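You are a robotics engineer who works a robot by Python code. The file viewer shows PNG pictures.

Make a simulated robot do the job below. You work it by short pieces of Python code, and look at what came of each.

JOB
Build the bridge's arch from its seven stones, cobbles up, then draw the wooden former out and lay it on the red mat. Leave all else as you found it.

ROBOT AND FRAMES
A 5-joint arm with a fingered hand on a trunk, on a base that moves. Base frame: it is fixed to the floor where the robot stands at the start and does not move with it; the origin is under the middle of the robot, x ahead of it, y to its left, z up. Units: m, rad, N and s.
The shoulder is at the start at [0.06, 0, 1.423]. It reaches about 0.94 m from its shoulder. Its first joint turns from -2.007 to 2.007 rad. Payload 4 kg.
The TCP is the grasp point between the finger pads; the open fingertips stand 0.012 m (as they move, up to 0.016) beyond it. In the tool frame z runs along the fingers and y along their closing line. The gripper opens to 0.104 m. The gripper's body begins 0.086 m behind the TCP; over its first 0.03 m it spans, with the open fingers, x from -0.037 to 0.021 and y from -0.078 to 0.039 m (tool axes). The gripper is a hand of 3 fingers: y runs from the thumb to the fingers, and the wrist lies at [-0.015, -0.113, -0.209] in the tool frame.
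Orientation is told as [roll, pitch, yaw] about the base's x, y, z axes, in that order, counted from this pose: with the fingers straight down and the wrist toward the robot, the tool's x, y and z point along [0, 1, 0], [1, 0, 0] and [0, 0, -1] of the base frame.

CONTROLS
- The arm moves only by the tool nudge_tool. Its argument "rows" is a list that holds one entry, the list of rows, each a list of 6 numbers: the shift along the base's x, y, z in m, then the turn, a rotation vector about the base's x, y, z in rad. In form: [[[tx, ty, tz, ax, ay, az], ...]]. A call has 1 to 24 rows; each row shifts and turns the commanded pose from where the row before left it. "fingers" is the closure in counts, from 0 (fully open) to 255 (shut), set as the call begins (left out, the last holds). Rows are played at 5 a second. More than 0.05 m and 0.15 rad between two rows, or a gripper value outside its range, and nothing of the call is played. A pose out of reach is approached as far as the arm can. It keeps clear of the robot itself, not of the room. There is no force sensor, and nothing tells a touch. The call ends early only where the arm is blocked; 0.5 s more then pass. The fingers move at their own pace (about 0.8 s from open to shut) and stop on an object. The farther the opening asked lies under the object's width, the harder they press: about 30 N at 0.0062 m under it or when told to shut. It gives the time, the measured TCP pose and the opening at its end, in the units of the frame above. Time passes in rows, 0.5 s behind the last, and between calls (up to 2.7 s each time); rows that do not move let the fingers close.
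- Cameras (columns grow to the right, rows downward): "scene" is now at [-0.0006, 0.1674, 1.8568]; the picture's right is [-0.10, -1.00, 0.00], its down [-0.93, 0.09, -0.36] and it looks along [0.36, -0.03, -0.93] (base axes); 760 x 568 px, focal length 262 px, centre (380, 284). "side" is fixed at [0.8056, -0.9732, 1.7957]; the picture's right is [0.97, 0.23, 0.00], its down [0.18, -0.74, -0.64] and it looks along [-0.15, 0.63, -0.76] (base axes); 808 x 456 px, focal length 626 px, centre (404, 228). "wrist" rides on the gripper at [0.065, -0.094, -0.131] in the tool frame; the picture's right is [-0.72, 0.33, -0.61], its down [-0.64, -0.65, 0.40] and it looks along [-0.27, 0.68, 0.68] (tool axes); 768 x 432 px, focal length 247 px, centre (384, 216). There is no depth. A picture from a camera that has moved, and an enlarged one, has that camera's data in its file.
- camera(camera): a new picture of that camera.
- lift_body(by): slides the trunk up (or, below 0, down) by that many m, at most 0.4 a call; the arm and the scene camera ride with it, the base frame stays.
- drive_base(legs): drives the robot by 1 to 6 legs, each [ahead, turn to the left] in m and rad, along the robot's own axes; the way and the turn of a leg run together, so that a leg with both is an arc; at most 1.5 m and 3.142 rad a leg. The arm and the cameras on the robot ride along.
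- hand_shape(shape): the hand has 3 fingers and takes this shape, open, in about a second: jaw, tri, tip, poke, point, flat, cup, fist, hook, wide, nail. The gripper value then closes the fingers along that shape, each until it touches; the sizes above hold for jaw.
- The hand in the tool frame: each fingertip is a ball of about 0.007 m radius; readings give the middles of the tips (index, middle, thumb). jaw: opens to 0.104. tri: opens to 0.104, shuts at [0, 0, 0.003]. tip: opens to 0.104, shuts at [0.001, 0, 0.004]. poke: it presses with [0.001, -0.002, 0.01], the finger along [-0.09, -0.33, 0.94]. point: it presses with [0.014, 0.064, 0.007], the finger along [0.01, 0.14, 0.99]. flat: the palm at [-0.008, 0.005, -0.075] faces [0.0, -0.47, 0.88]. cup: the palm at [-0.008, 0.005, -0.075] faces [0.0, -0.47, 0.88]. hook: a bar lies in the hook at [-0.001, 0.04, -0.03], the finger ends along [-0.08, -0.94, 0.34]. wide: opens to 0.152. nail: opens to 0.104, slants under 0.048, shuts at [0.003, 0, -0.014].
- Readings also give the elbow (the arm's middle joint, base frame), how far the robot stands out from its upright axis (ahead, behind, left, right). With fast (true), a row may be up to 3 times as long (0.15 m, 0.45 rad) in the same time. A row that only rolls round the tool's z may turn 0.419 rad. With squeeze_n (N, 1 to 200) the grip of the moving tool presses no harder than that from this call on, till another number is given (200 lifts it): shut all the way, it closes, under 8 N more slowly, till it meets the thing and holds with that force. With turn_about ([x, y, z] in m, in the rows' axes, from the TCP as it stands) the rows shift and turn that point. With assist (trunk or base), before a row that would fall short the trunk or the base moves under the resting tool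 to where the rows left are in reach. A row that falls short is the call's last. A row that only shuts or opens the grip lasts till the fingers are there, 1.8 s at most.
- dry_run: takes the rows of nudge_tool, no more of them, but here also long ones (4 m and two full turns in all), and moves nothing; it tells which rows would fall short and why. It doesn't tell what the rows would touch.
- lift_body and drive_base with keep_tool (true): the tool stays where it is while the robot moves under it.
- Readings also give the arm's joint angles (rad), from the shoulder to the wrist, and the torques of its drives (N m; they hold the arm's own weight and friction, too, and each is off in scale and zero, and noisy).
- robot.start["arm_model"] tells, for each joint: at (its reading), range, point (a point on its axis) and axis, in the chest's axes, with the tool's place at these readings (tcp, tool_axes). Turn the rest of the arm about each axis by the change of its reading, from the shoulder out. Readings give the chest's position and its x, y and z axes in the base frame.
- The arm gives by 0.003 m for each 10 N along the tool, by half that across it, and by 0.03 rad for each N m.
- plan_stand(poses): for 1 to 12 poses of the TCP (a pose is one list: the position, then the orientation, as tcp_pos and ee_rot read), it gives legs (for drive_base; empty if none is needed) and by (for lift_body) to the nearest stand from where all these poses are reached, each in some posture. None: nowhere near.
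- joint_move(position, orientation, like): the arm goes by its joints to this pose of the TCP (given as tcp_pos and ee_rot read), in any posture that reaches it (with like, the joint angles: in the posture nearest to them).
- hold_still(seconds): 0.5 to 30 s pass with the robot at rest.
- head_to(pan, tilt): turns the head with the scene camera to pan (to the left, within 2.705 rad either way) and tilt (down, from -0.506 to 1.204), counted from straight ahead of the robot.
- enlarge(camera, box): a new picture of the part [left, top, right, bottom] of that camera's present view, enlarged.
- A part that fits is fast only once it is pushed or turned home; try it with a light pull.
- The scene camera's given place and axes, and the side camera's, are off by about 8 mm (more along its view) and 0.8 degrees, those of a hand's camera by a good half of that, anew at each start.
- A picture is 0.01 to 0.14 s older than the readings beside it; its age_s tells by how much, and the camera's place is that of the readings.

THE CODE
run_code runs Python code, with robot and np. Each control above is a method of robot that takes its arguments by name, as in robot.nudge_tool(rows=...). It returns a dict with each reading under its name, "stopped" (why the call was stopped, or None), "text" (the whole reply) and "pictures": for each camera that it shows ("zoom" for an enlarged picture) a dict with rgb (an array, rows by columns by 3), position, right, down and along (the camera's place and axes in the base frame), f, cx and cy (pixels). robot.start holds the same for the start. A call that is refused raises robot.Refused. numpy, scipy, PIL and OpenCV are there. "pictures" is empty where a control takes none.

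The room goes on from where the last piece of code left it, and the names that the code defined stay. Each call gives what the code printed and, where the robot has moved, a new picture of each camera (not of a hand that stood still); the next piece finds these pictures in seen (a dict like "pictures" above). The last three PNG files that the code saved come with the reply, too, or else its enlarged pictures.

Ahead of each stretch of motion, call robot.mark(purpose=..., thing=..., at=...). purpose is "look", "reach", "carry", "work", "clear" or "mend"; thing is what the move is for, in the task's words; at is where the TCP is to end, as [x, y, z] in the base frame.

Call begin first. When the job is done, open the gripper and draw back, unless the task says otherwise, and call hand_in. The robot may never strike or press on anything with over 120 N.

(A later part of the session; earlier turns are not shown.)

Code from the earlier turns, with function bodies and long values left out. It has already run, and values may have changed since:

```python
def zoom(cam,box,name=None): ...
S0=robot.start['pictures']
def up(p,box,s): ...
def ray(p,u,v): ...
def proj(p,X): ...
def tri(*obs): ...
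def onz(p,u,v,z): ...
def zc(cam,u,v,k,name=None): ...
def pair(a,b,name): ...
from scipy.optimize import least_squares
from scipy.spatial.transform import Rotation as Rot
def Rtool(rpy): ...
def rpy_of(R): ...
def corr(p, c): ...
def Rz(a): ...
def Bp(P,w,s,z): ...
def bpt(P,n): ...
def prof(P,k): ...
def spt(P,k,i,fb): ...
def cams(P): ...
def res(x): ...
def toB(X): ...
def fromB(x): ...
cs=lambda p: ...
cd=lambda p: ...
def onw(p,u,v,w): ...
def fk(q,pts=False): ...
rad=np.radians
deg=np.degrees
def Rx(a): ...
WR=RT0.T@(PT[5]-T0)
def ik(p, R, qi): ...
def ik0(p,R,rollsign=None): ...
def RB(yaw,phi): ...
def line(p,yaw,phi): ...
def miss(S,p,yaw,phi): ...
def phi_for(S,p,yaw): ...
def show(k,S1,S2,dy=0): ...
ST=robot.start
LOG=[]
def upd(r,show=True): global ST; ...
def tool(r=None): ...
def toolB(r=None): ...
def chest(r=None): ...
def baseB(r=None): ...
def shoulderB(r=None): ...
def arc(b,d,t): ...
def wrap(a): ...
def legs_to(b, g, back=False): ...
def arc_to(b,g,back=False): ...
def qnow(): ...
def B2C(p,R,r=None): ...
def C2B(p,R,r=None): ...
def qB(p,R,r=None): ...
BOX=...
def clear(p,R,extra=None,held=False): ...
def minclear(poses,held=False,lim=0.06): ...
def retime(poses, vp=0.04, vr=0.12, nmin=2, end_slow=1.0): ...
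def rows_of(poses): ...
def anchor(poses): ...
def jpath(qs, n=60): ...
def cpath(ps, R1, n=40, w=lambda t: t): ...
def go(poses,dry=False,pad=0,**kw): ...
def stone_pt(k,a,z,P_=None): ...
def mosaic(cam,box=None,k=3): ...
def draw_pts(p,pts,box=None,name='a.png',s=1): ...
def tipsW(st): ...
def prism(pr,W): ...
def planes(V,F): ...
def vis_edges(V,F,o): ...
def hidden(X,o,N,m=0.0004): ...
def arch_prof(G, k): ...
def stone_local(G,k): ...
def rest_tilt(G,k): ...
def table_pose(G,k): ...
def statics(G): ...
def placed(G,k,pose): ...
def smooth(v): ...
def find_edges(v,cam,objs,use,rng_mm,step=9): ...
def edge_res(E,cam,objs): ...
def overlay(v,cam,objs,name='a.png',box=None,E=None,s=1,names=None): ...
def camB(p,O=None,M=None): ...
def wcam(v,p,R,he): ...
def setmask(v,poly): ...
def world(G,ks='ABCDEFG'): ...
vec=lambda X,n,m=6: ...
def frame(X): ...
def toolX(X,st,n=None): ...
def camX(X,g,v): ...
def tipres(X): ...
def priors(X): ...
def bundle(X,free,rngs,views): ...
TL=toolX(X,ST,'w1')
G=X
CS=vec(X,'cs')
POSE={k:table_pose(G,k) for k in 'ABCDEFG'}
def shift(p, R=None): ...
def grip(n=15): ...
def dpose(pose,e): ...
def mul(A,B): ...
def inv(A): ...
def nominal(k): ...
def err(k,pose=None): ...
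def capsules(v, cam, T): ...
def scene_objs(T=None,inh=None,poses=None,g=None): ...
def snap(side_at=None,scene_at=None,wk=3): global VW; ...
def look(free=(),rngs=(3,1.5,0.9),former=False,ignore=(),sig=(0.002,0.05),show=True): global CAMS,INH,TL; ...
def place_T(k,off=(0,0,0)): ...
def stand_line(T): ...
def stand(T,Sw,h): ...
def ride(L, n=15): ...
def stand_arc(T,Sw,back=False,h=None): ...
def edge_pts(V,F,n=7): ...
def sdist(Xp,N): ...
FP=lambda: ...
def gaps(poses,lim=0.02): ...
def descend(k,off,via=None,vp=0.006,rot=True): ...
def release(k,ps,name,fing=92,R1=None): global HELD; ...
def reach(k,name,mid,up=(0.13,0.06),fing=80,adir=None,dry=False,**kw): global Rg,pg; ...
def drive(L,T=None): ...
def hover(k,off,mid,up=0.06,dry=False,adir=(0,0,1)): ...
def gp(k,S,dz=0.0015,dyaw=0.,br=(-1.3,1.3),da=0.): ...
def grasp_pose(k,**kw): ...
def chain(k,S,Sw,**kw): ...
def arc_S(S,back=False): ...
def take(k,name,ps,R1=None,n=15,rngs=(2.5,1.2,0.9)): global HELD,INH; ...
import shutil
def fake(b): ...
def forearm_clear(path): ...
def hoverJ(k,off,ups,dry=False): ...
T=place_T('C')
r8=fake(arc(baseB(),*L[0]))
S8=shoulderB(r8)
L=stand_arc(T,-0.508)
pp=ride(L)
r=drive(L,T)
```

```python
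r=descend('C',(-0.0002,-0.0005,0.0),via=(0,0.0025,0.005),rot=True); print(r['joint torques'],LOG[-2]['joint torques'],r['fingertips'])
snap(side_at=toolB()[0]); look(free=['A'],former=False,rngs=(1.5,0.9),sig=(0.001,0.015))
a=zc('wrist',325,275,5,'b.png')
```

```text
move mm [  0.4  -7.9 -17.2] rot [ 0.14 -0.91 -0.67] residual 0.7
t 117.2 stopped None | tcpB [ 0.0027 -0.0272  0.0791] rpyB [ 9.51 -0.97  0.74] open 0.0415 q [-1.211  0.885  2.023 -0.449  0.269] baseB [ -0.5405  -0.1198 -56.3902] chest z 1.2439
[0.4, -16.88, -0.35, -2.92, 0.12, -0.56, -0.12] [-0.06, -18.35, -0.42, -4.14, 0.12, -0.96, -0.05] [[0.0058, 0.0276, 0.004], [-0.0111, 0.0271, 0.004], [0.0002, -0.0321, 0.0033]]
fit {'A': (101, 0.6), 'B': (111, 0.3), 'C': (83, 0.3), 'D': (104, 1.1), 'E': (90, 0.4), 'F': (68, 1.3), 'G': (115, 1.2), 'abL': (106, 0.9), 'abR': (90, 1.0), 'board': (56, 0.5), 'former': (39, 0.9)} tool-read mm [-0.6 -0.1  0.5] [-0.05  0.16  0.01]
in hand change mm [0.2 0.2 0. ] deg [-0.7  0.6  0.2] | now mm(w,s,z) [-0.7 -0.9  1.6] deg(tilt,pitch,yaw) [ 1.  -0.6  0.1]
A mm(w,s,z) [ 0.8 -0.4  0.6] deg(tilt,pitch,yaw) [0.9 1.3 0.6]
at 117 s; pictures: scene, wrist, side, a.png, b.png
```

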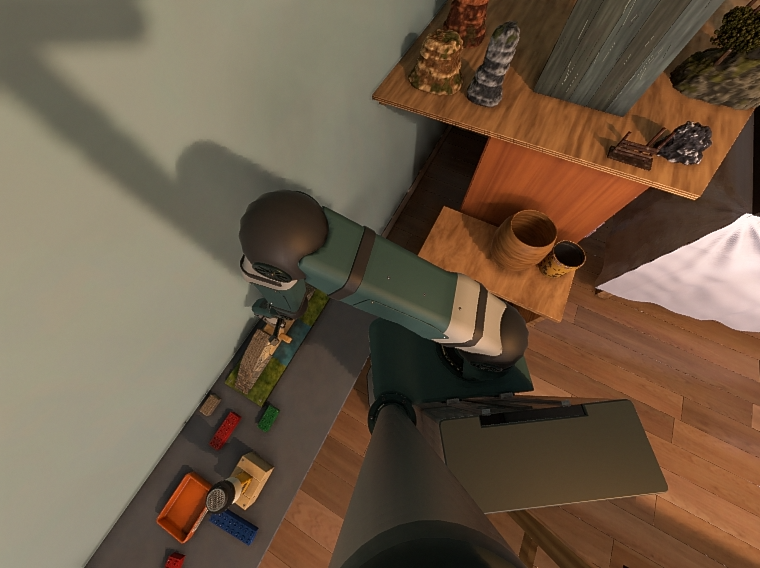

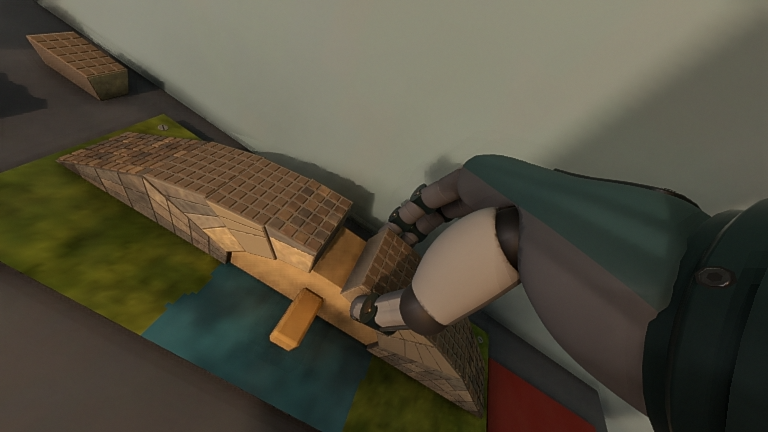

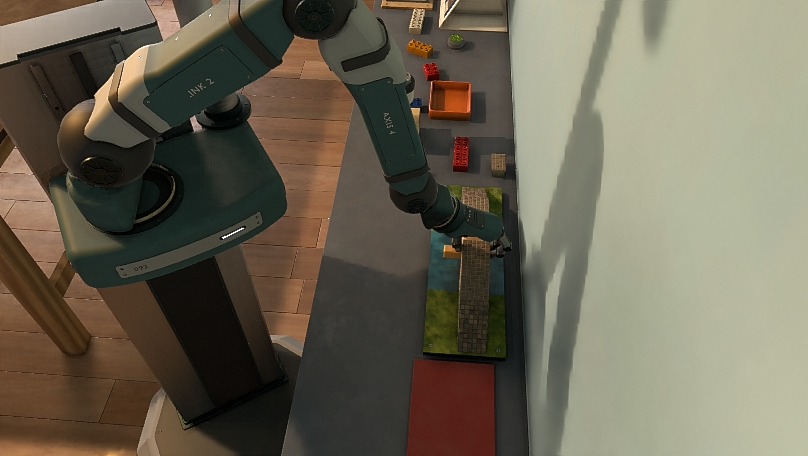

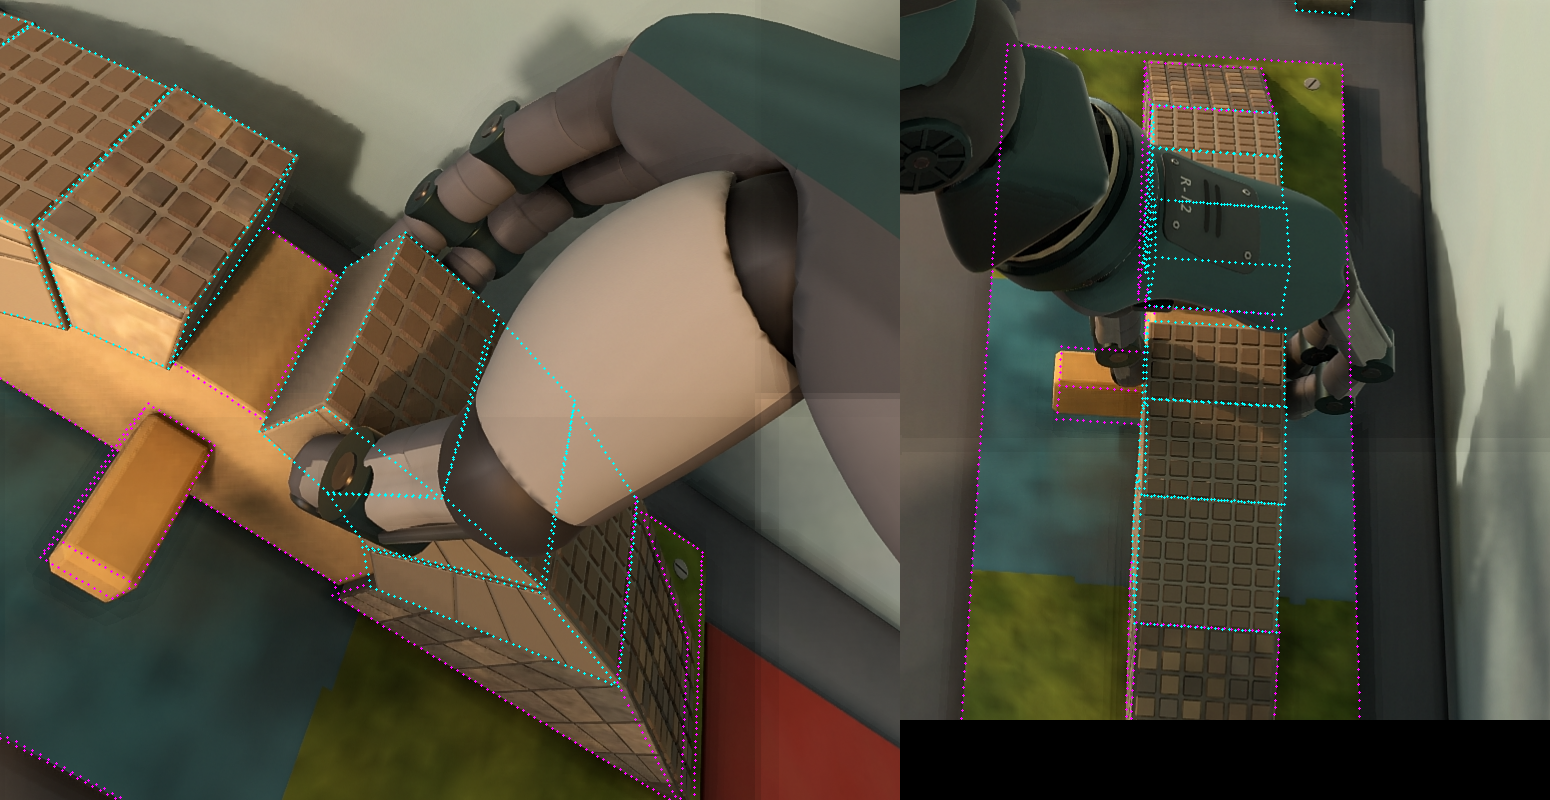

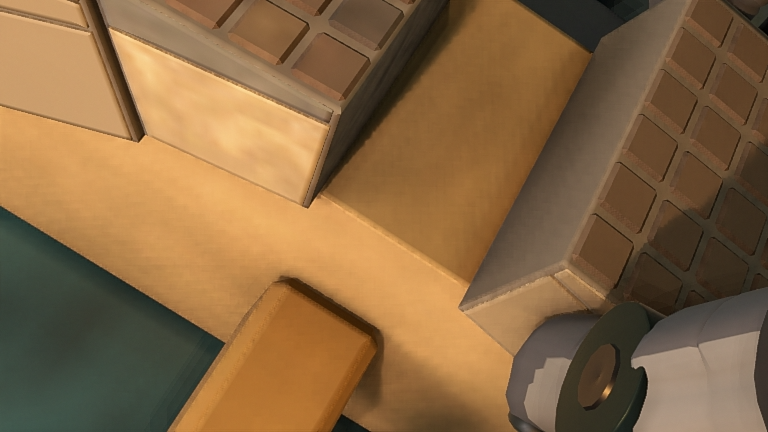

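```python
POSE['C']=(nominal('C')[0]+[-0.0005,-0.0004,0.0005],np.eye(3)); POSE['A']=(nominal('A')[0]+[0.0005,-0.0002,0.0002],np.eye(3))
r=release('C',[[-0.001,0.0,0.04],[-0.02,0.02,0.06]],'third right stone')
snap(side_at=[0,0.0,0.06],scene_at=[0,0,0.06]); look(free=['A','C'],rngs=(1.5,0.9),sig=(0.001,0.015))
S8=shoulderB()
for dy in (-3,-4,-5,-6,-7):
    pB,RB_,fB=gp('B',S8,dz=0.003,dyaw=rad(dy),br=(-1.3,0)); q,ep,er=qB(pB,RB_); print(dy,round(deg(fB),1),pB,q,{n:round(v,3) for n,v in clear(pB,RB_).items() if v<0.05})
```

```text
t 119.5 stopped None | tcpB [-0.0162 -0.0077  0.138 ] rpyB [10.83 -0.63  1.66] open 0.0676 q [-1.255  0.702  2.131 -0.368  0.305] baseB [ -0.5405  -0.12   -56.3902] chest z 1.2438
fit {'A': (164, 1.0), 'B': (95, 0.5), 'C': (101, 0.5), 'D': (157, 1.0), 'E': (154, 0.9), 'F': (60, 1.3), 'G': (103, 0.9), 'abL': (141, 0.8), 'abR': (86, 0.7), 'board': (94, 0.3), 'former': (65, 0.4)} tool-read mm [-0.8  0.4 -0.1] [ 0.03  0.18 -0.02]
A mm(w,s,z) [ 0.3 -0.1 -0.1] deg(tilt,pitch,yaw) [ 1.6 -0.3 -0.1]
C mm(w,s,z) [-0.5 -0.1  0.5] deg(tilt,pitch,yaw) [1.1 0.4 0.3]
-3 -50.5 [0.0502 0.2754 0.0047] [-1.6931  1.3939  1.308  -0.5979 -1.1099] {'table': 0.001, 'wall': 0.022, 'bridge': 0.043, 'green': 0.011, 'red': 0.022, 'board': 0.023}
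-4 -48.3 [0.0503 0.2755 0.0049] [-1.6918  1.3855  1.301  -0.5557 -1.0789] {'table': 0.001, 'wall': 0.021, 'bridge': 0.046, 'green': 0.017, 'red': 0.025, 'board': 0.023}
-5 -46.3 [0.0504 0.2755 0.005 ] [-1.6905  1.3786  1.293  -0.5165 -1.0491] {'table': 0.001, 'wall': 0.02, 'bridge': 0.048, 'green': 0.022, 'red': 0.027, 'board': 0.024}
-6 -44.4 [0.0505 0.2756 0.0051] [-1.6892  1.3731  1.2843 -0.4798 -1.0203] {'table': 0.001, 'wall': 0.02, 'green': 0.027, 'red': 0.029, 'board': 0.024}
-7 -42.7 [0.0506 0.2756 0.0052] [-1.6879  1.3687  1.2752 -0.4454 -0.9923] {'table': 0.001, 'wall': 0.019, 'green': 0.031, 'red': 0.032, 'board': 0.024}
at 119 s; pictures: scene, wrist, side, a.png, b.png
```

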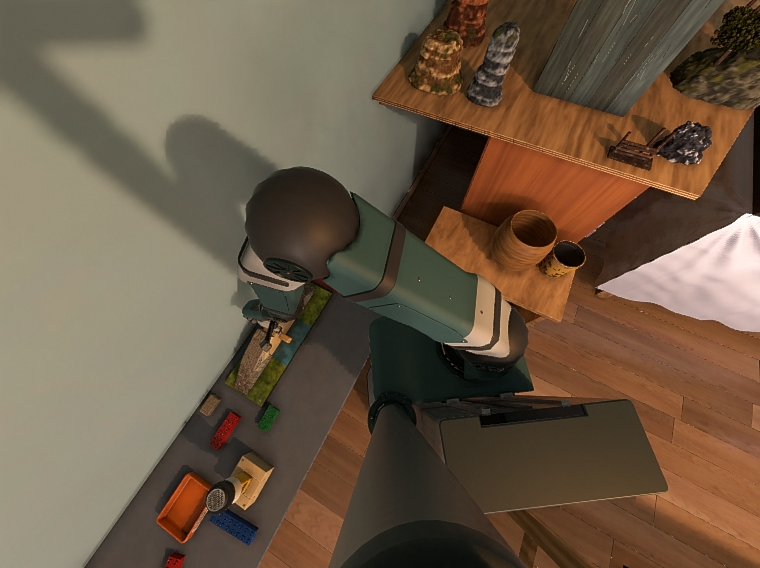

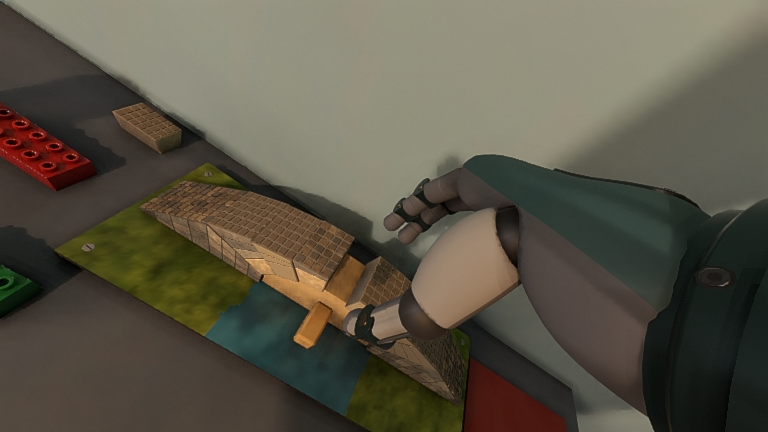

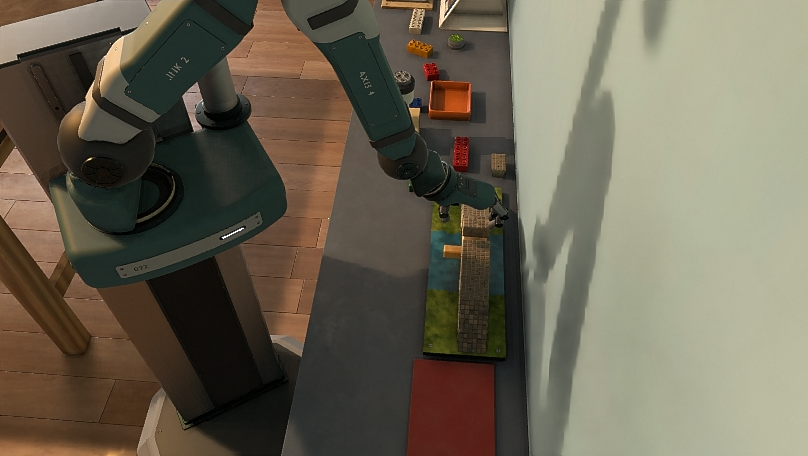

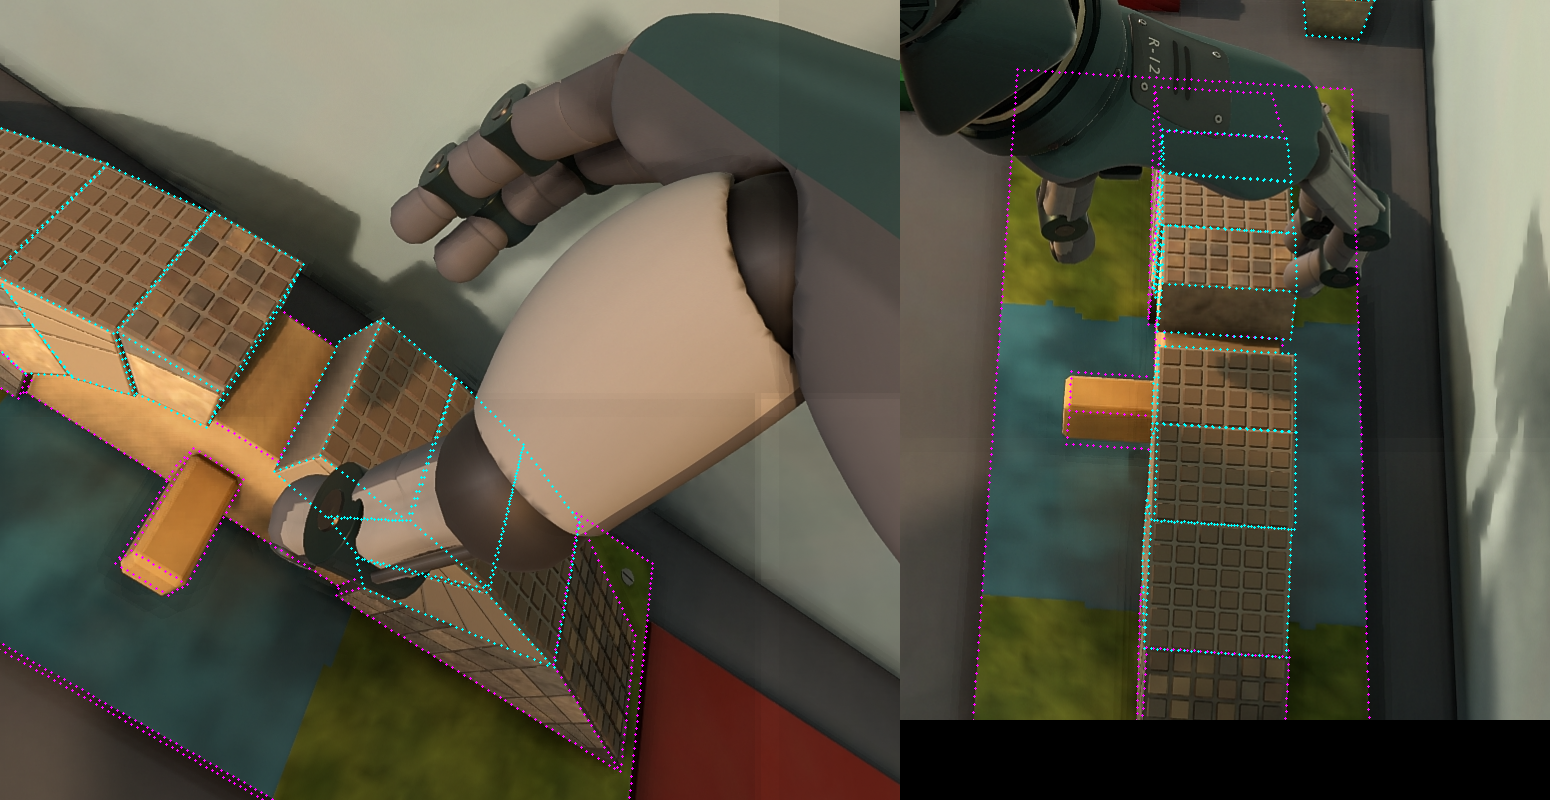

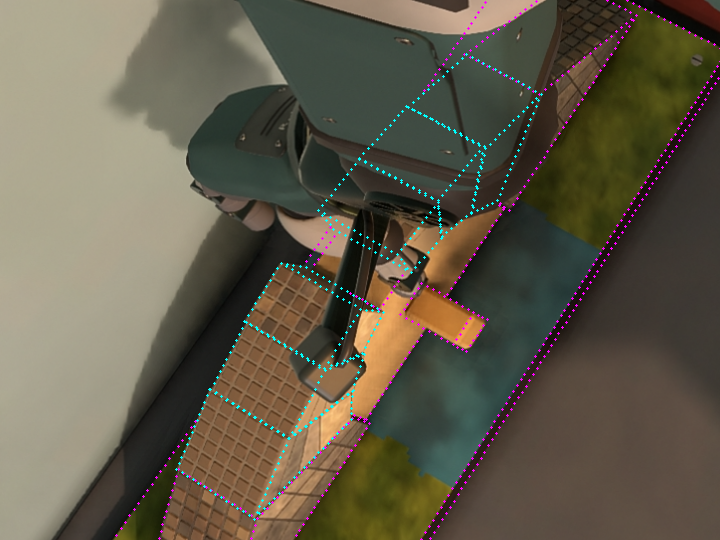

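```python
KW=dict(dz=0.0032,dyaw=rad(-6),br=(-1.3,0))
pg,Rg,f=grasp_pose('B',**KW)
path=cpath([[-0.06,0.08,0.18],pg+[-0.03,0,0.15],pg+[-0.002,0,0.07],pg+[0,0,0.03]],Rg,n=60,w=lambda t:min(1,t/0.85)); print(cpath.q,cpath.er,forearm_clear(path),gaps(path))
W_=retime(path,0.04,0.125,end_slow=1.6); d=robot.dry_run(rows=[rows_of(W_)])['text']; print(len(W_),d)
if d.startswith('every') and min(forearm_clear(path).values())>0.015:
    robot.mark(purpose='reach',thing='keystone',at=fromB(pg).round(3).tolist())
    r=go(W_); snap(side_at=pg); look(free=['B'],rngs=(3,1.5,0.9),sig=(0.002,0.01)); print(POSE['B'][0]-table_pose(G,'B')[0],deg(Rot.from_matrix(POSE['B'][1]@table_pose(G,'B')[1].T).as_rotvec()))
```

```text
[-1.6892  1.2911  1.3541 -0.4676 -1.0203] 7.179254704343658e-05 {'table': 0.037, 'wall': 0.02, 'bridge': 0.054, 'green': 0.063, 'red': 0.048, 'board': 0.041, 'arch': 0.034} {'f_B': 10.7}
18 every row is in reach
fingertips at the last pose, as now bent (base frame): [[0.77, 0.093, 0.84], [0.782, 0.092, 0.852], [0.777, 0.01, 0.845]]
t 123.3 stopped None | tcpB [0.0509 0.2772 0.0351] rpyB [-44.     0.23  83.14] open 0.0676 q [-1.689  1.286  1.354 -0.456 -1.018] baseB [ -0.5404  -0.1199 -56.3902] chest z 1.2438
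fit {'A': (55, 0.8), 'B': (126, 0.4), 'D': (47, 1.5), 'E': (58, 1.0), 'abL': (76, 0.9), 'board': (32, 0.2)} tool-read mm [-1.7 -1.1 -0.2] [ 0.03 -0.03  0.02]
B mm(w,s,z) [ 53.8 272.7 -74.3] deg(tilt,pitch,yaw) [ 0.3  0.6 88.7]
[-0.     -0.0003  0.0002] [-0.1988  0.5654 -0.5788]
at 123 s; pictures: scene, wrist, side, a.png
```

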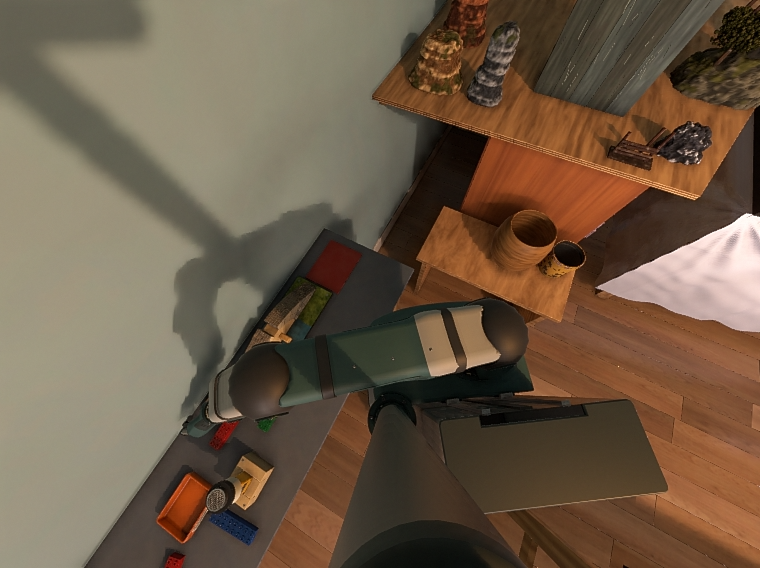

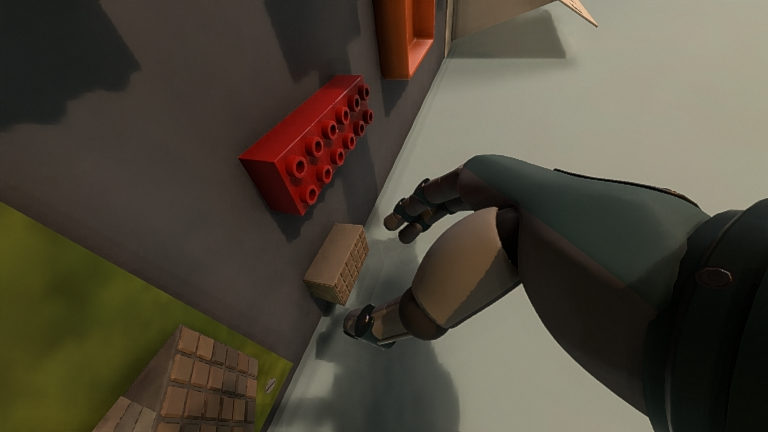

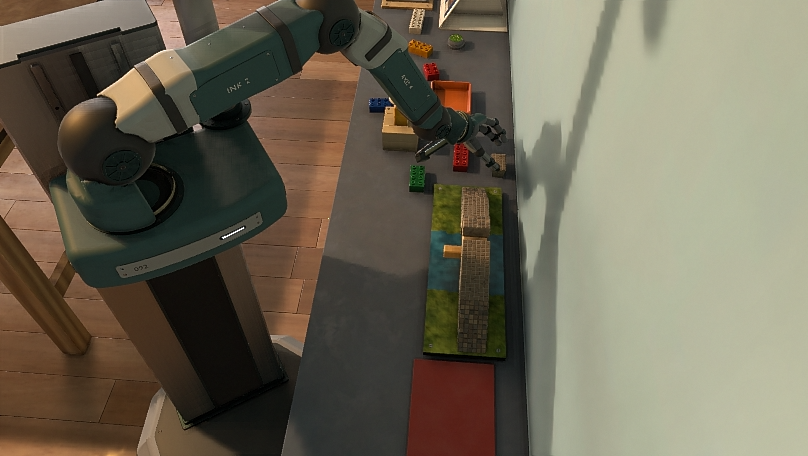

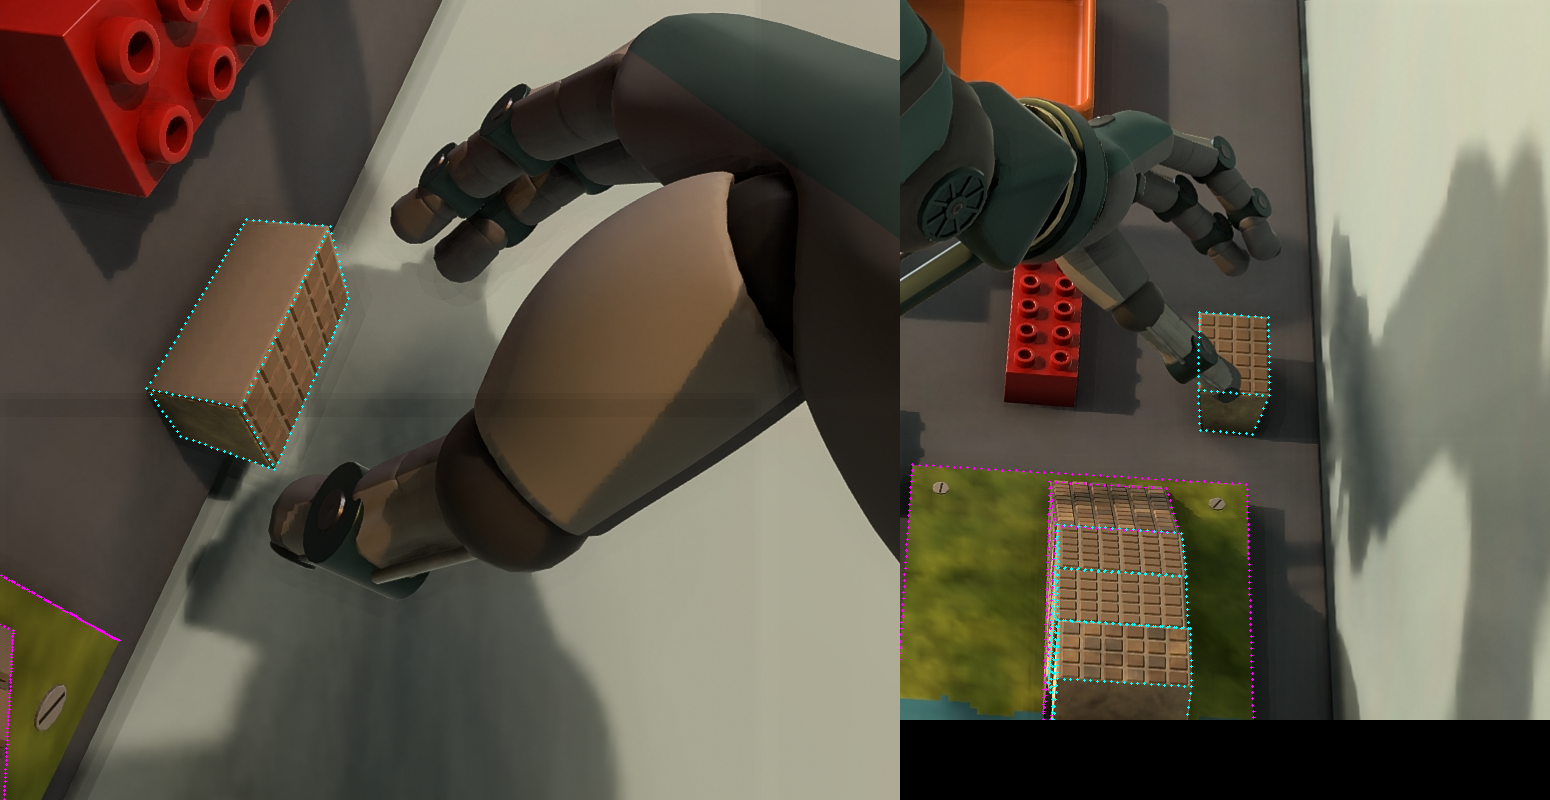

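```python
POSE['B']=(POSE['B'][0]*[1,1,0]+[0,0,table_pose(G,'B')[0][2]],table_pose(G,'B')[1])
KW['dz']=0.002; pg,Rg,f=grasp_pose('B',**KW); pg_=shift(pg)
path=cpath([pg_+[0,0,0.015],pg_],Rg,n=15); r=go(retime(path,0.012,0.05,end_slow=1.4))
snap(side_at=pg); look(rngs=(2,1.0)); print('tool - target mm',((TL[0]-pg)*1000).round(1))
tp=TL[0]+np.array(ST['fingertips'])@TL[1].T; print('tips in stone frame mm',((tp-POSE['B'][0])@POSE['B'][1]*1000).round(1),'height',((tp[:,2]+0.012)*1000).round(1))
```

```text
t 124.8 stopped None | tcpB [0.0512 0.2746 0.0048] rpyB [-44.4   -0.06  83.14] open 0.0676 q [-1.688  1.37   1.29  -0.483 -1.019] baseB [ -0.5404  -0.12   -56.3902] chest z 1.2438
fit {'A': (55, 0.8), 'B': (94, 0.6), 'D': (47, 1.6), 'E': (58, 0.9), 'abL': (73, 1.0), 'board': (18, 0.5)} tool-read mm [-1.8  0.3 -0.6] [ 0.01 -0.01 -0.03]
tool - target mm [-1.1 -0.3  0. ]
tips in stone frame mm [[ 42.4   0.9  -2.9]
 [ 41.2 -11.    8.6]
 [-39.9   6.5   2.2]] height [ 9.3 20.7 14.3]
at 125 s; pictures: scene, wrist, side, a.png
```

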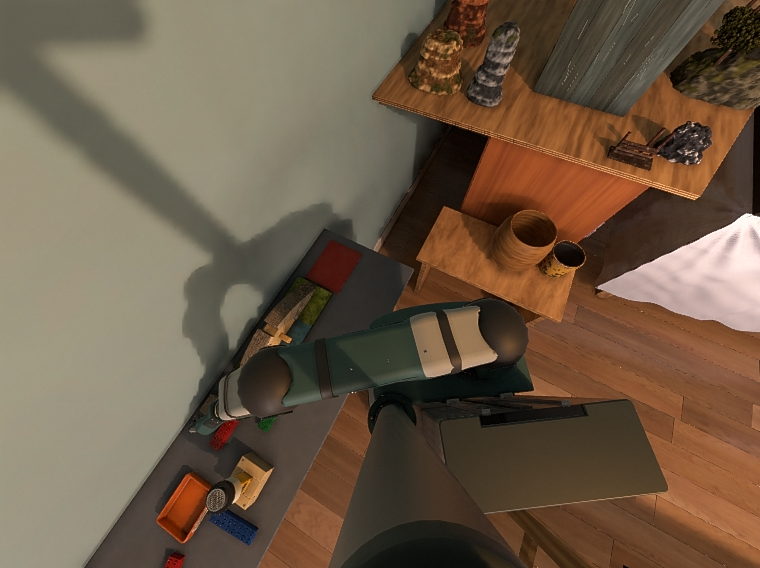

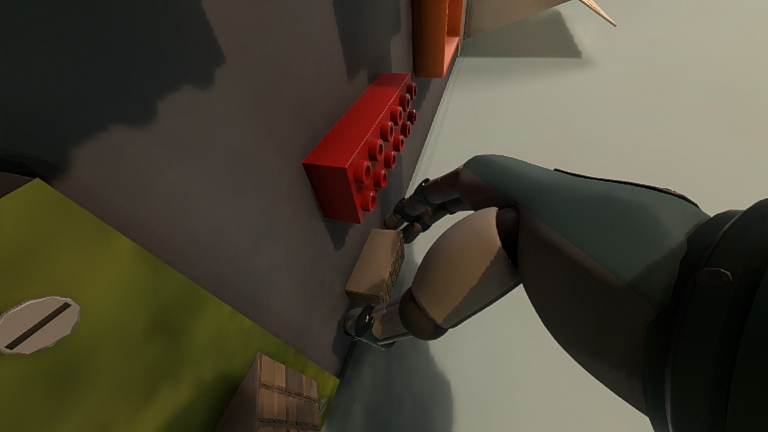

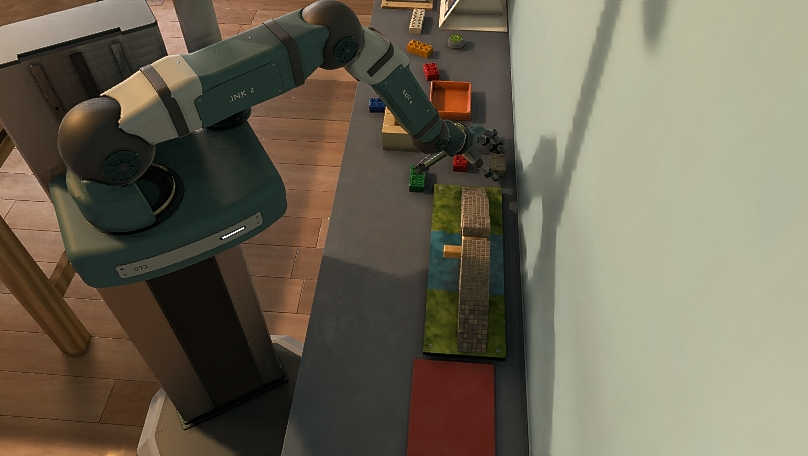

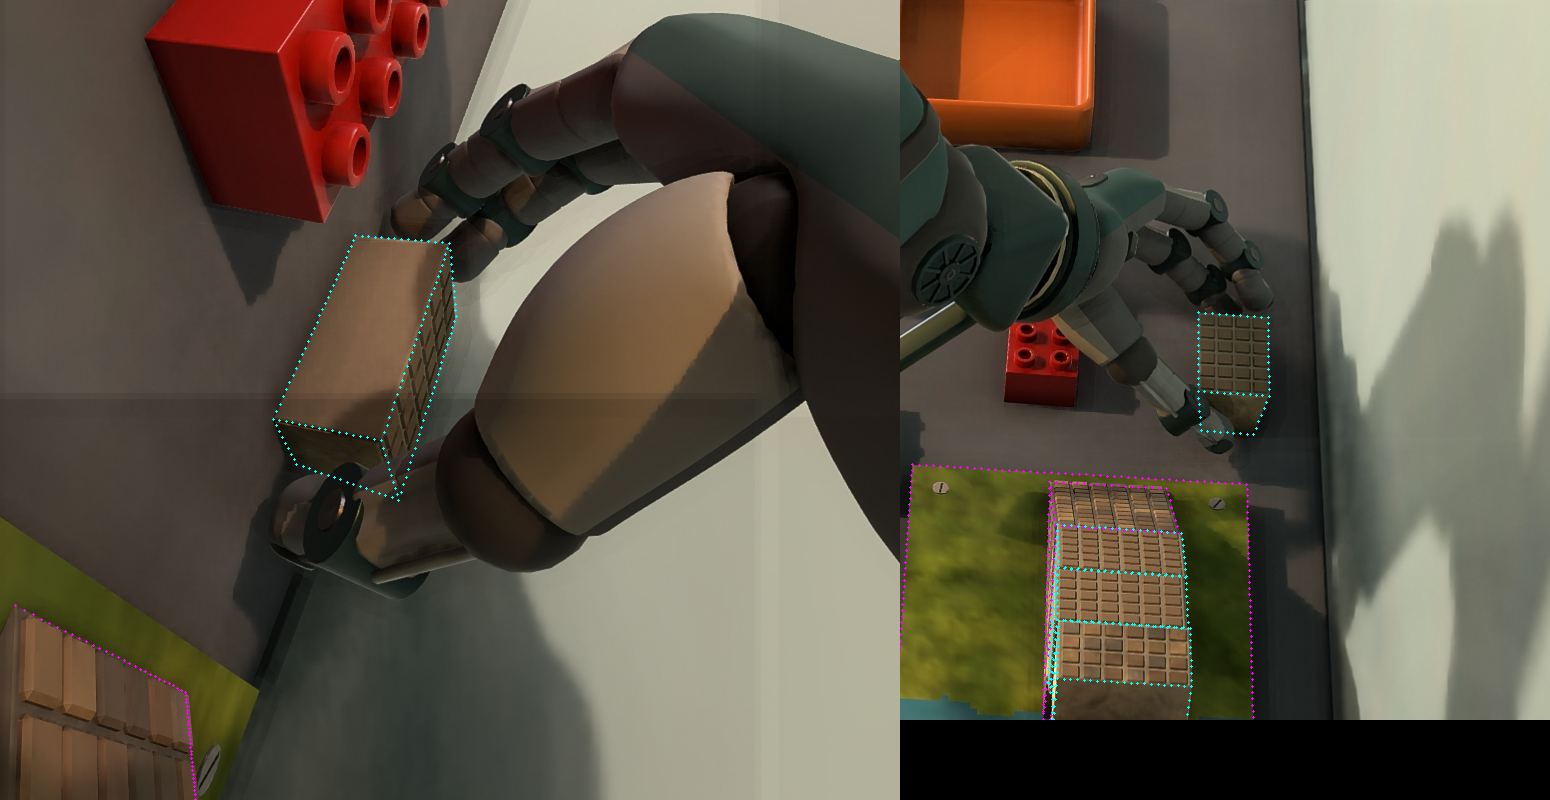

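```python
r=grip(15)
HELD='B'; INH=mul(inv(TL),POSE['B'])
snap(side_at=pg); look(rngs=(3,2,1.0))
T=place_T('B'); print(T[0],deg(rpy_of(T[1])))
for Sw in (-0.48,-0.5,-0.52,-0.54): stand(T,Sw,-85)
```

```text
t 126.1 stopped None | tcpB [0.0514 0.2748 0.0046] rpyB [-44.4   -0.06  83.14] open 0.0481 q [-1.688  1.372  1.286 -0.482 -1.019] baseB [ -0.5404  -0.1199 -56.3902] chest z 1.2438
[[0.0063, 0.0271, 0.0048], [-0.0109, 0.031, 0.0041], [0.0002, -0.0366, 0.0029]]
fit {'A': (55, 0.8), 'B': (85, 0.4), 'D': (47, 1.6), 'E': (58, 0.9), 'abL': (73, 0.9), 'board': (18, 0.5)} tool-read mm [-1.7  0.4  0.5] [-0.01 -0.   -0.01]
in hand change mm [-0.1 -1.5 -0.2] deg [ 0.9 -0.2  0.2] | now mm(w,s,z) [ 53.9 271.4 -73.4] deg(tilt,pitch,yaw) [-0.5  0.3 88.6]
[0.0037 0.0043 0.0785] [-44.2569  -0.5435  -5.4325]
az -48.0 J1 37.0 S [-0.48    0.5737] base [-0.4852  0.6335] r 0.571 dist 0.603 leg 0.981
az -48.0 J1 37.0 S [-0.5     0.5959] base [-0.5052  0.6557] r 0.601 dist 0.631 leg 1.007
az -48.0 J1 37.0 S [-0.52    0.6181] base [-0.5252  0.6779] r 0.630 dist 0.660 leg 1.032
az -48.0 J1 37.0 S [-0.54    0.6403] base [-0.5452  0.7001] r 0.660 dist 0.688 leg 1.058
at 126 s; pictures: scene, wrist, side, a.png
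```

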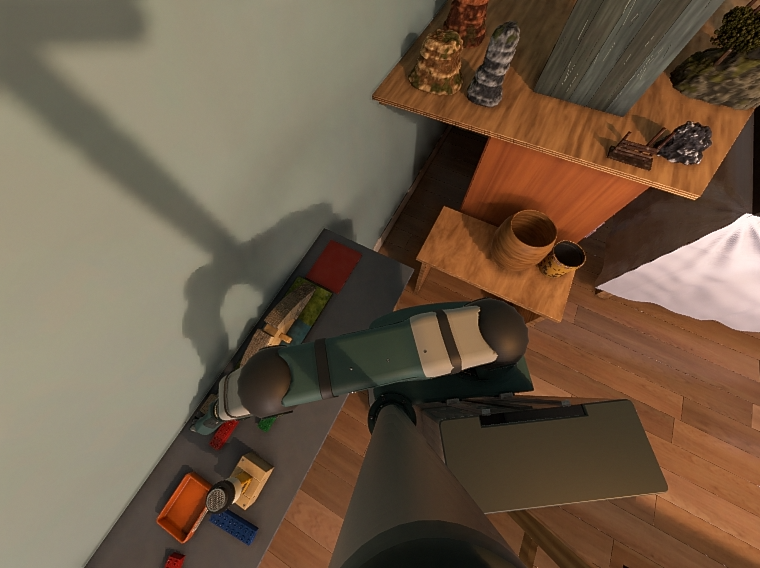

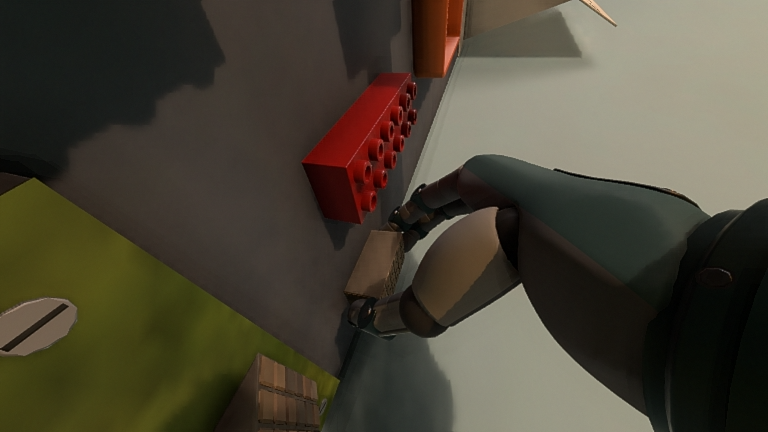

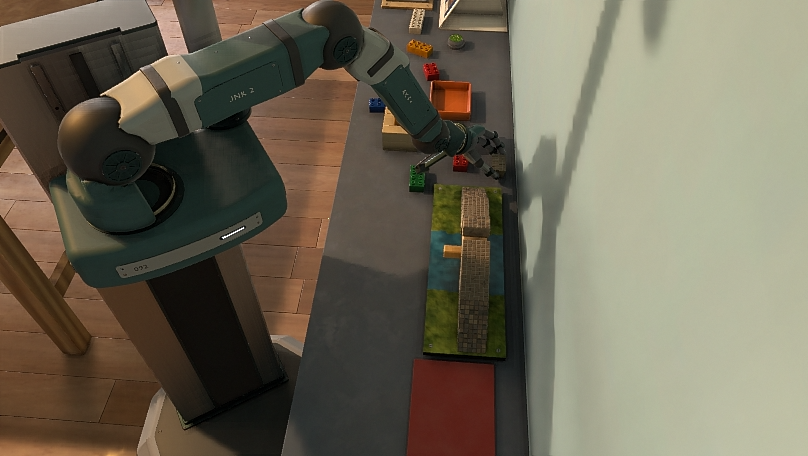

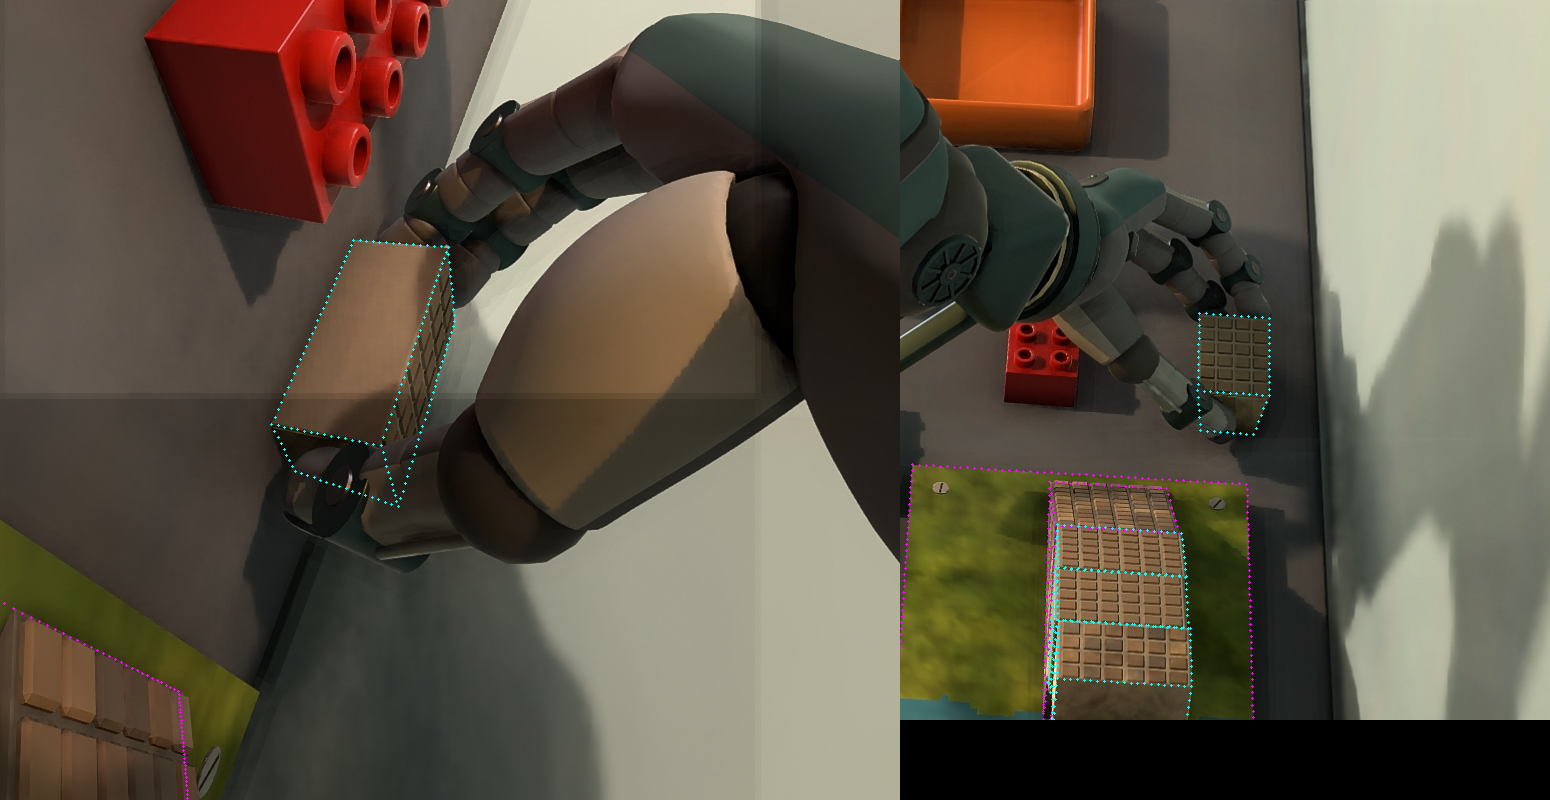

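```python
def s_curve(b,g,back=True,ratio=1.0):
    sg=-1 if back else 1; tot=wrap(rad(g[2]-b[2]))
    def f(x):
        e=arc(arc(b,sg*x[0],x[1]),sg*x[0]*ratio,tot-x[1]); return e[:2]-np.array(g[:2])
    x=least_squares(f,[0.4,tot/2]).x; return [[float(sg*x[0]),float(x[1])],[float(sg*x[0]*ratio),float(tot-x[1])]]
def base_clear(L):
    b=baseB(); mw=-9; lw=9
    for d,t in L:
        for f in np.linspace(0,1,20):
            x=arc(b,d*f,t*f); M=Rz(rad(x[2]))[:2,:2]
            mw=max(mw,max((x[:2]+M@c)[0] for c in ([-0.16,0.145],[-0.04,0.145],[-0.16,-0.145],[-0.04,-0.145]))); lw=min(lw,x[0])
        b=arc(b,d,t)
    print('mast to table edge %.3f, rear-most base centre %.3f'%(-0.297-mw,lw),'end',b)
g=stand(T,-0.517,-95); L=s_curve(baseB(),g); print(L); base_clear(L)
p,R=toolB(); q_a=qB(p+[-0.004,0,0.09],R)[0]; q_b=qB(p+[-0.07,-0.05,0.22],R)[0]
q_c=qnow().copy(); q_c[0]=-rad(62)
# same hand attitude, wrist nearer and higher
wq=np.array([0.06+0.33*np.cos(rad(62)),0.33*np.sin(rad(62)),0]); Rc=fk(q_c)[1]; pc=wq-Rc@WR; pc[2]=0.215-shoulderB()[2]; q_c=ik0(pc,Rc)[0]
path=jpath([q_a,q_b,q_c],60); print(q_c,path[-1][0],forearm_clear(path),gaps(path[4:]))
W_=retime(path,0.042,0.125); d=robot.dry_run(rows=[rows_of(W_)])['text']; print(len(W_),d)
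if d.startswith('every') and forearm_clear(path[3:]).get('wall',1)>0.015 and forearm_clear(path[3:]).get('arch',1)>0.03:
    robot.mark(purpose='carry',thing='keystone',at=fromB(T[0]).round(3).tolist())
    r=go(W_); print(r['fingertips']); snap(side_at=toolB()[0]); look(rngs=(3,2,1.0))
    T=place_T('B'); print(T[0],deg(rpy_of(T[1]))); g=stand(T,-0.517,-95); L=s_curve(baseB(),g); print(L); base_clear(L); pp=ride(L); print(minclear(pp,True,0.12),np.array([x[0] for x in pp[::4]]))
```

```text
az -48.0 J1 47.0 S [-0.517   0.6148] base [-0.5118  0.6746] r 0.626 dist 0.655 leg 1.026
[[-0.41051856598979974, -0.9027881250247952], [-0.41051856598979974, 0.22892046697849822]]
mast to table edge 0.056, rear-most base centre -0.616 end [ -0.5118   0.6746 -95.    ]
[-1.0823  0.5222  2.3559 -0.7021 -1.0189] [-0.0017 -0.1424  0.2148] {'table': 0.001, 'wall': 0.018, 'bridge': 0.049, 'green': 0.026, 'red': 0.029, 'board': 0.023} {}
16 every row is in reach
fingertips at the last pose, as now bent (base frame): [[0.8, -0.346, 1.019], [0.812, -0.349, 1.032], [0.769, -0.401, 1.025]]
t 129.8 stopped None | tcpB [-0.0016 -0.1416  0.2142] rpyB [-44.86  -0.23  48.64] open 0.0424 q [-1.084  0.522  2.361 -0.716 -1.023] baseB [ -0.5405  -0.12   -56.3902] chest z 1.2438
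[[0.0057, 0.0267, 0.004], [-0.0098, 0.0292, 0.0043], [0.0002, -0.0321, 0.0027]]
fit {'A': (136, 0.8), 'B': (120, 0.4), 'C': (89, 1.3), 'D': (11, 0.3), 'E': (44, 0.9), 'F': (102, 1.7), 'G': (163, 0.9), 'abL': (14, 0.6), 'abR': (124, 0.6), 'board': (49, 0.5), 'former': (48, 1.8)} tool-read mm [-1.8  0.2 -1.1] [ 0.08 -0.08  0.16]
in hand change mm [ 0.6  0.4 -0.1] deg [0.2 0.2 0.3] | now mm(w,s,z) [  -2.2 -146.3  134.3] deg(tilt,pitch,yaw) [-0.4 -0.  53.8]
[0.0032 0.0038 0.0788] [-44.4744  -0.4534  -5.0439]
az -47.7 J1 47.3 S [-0.517   0.6092] base [-0.5118  0.669 ] r 0.621 dist 0.651 leg 1.021
[[-0.40775829209457826, -0.9035995330303043], [-0.40775829209457826, 0.2297318762121]]
mast to table edge 0.056, rear-most base centre -0.616 end [ -0.5118   0.669  -95.    ]
{'wall': 0.053, 'applic': 0.028, 'bridge': 0.114, 'arch': 0.1} [[-0.0016 -0.1416  0.2142]
 [-0.0763 -0.1743  0.2142]
 [-0.1568 -0.1868  0.2142]
 [-0.2379 -0.1783  0.2142]
 [-0.261  -0.1333  0.2142]
 [-0.2026  0.0012  0.2142]
 [-0.1531  0.1392  0.2142]
 [-0.1128  0.2802  0.2142]]
at 130 s; pictures: scene, wrist, side, a.png
```

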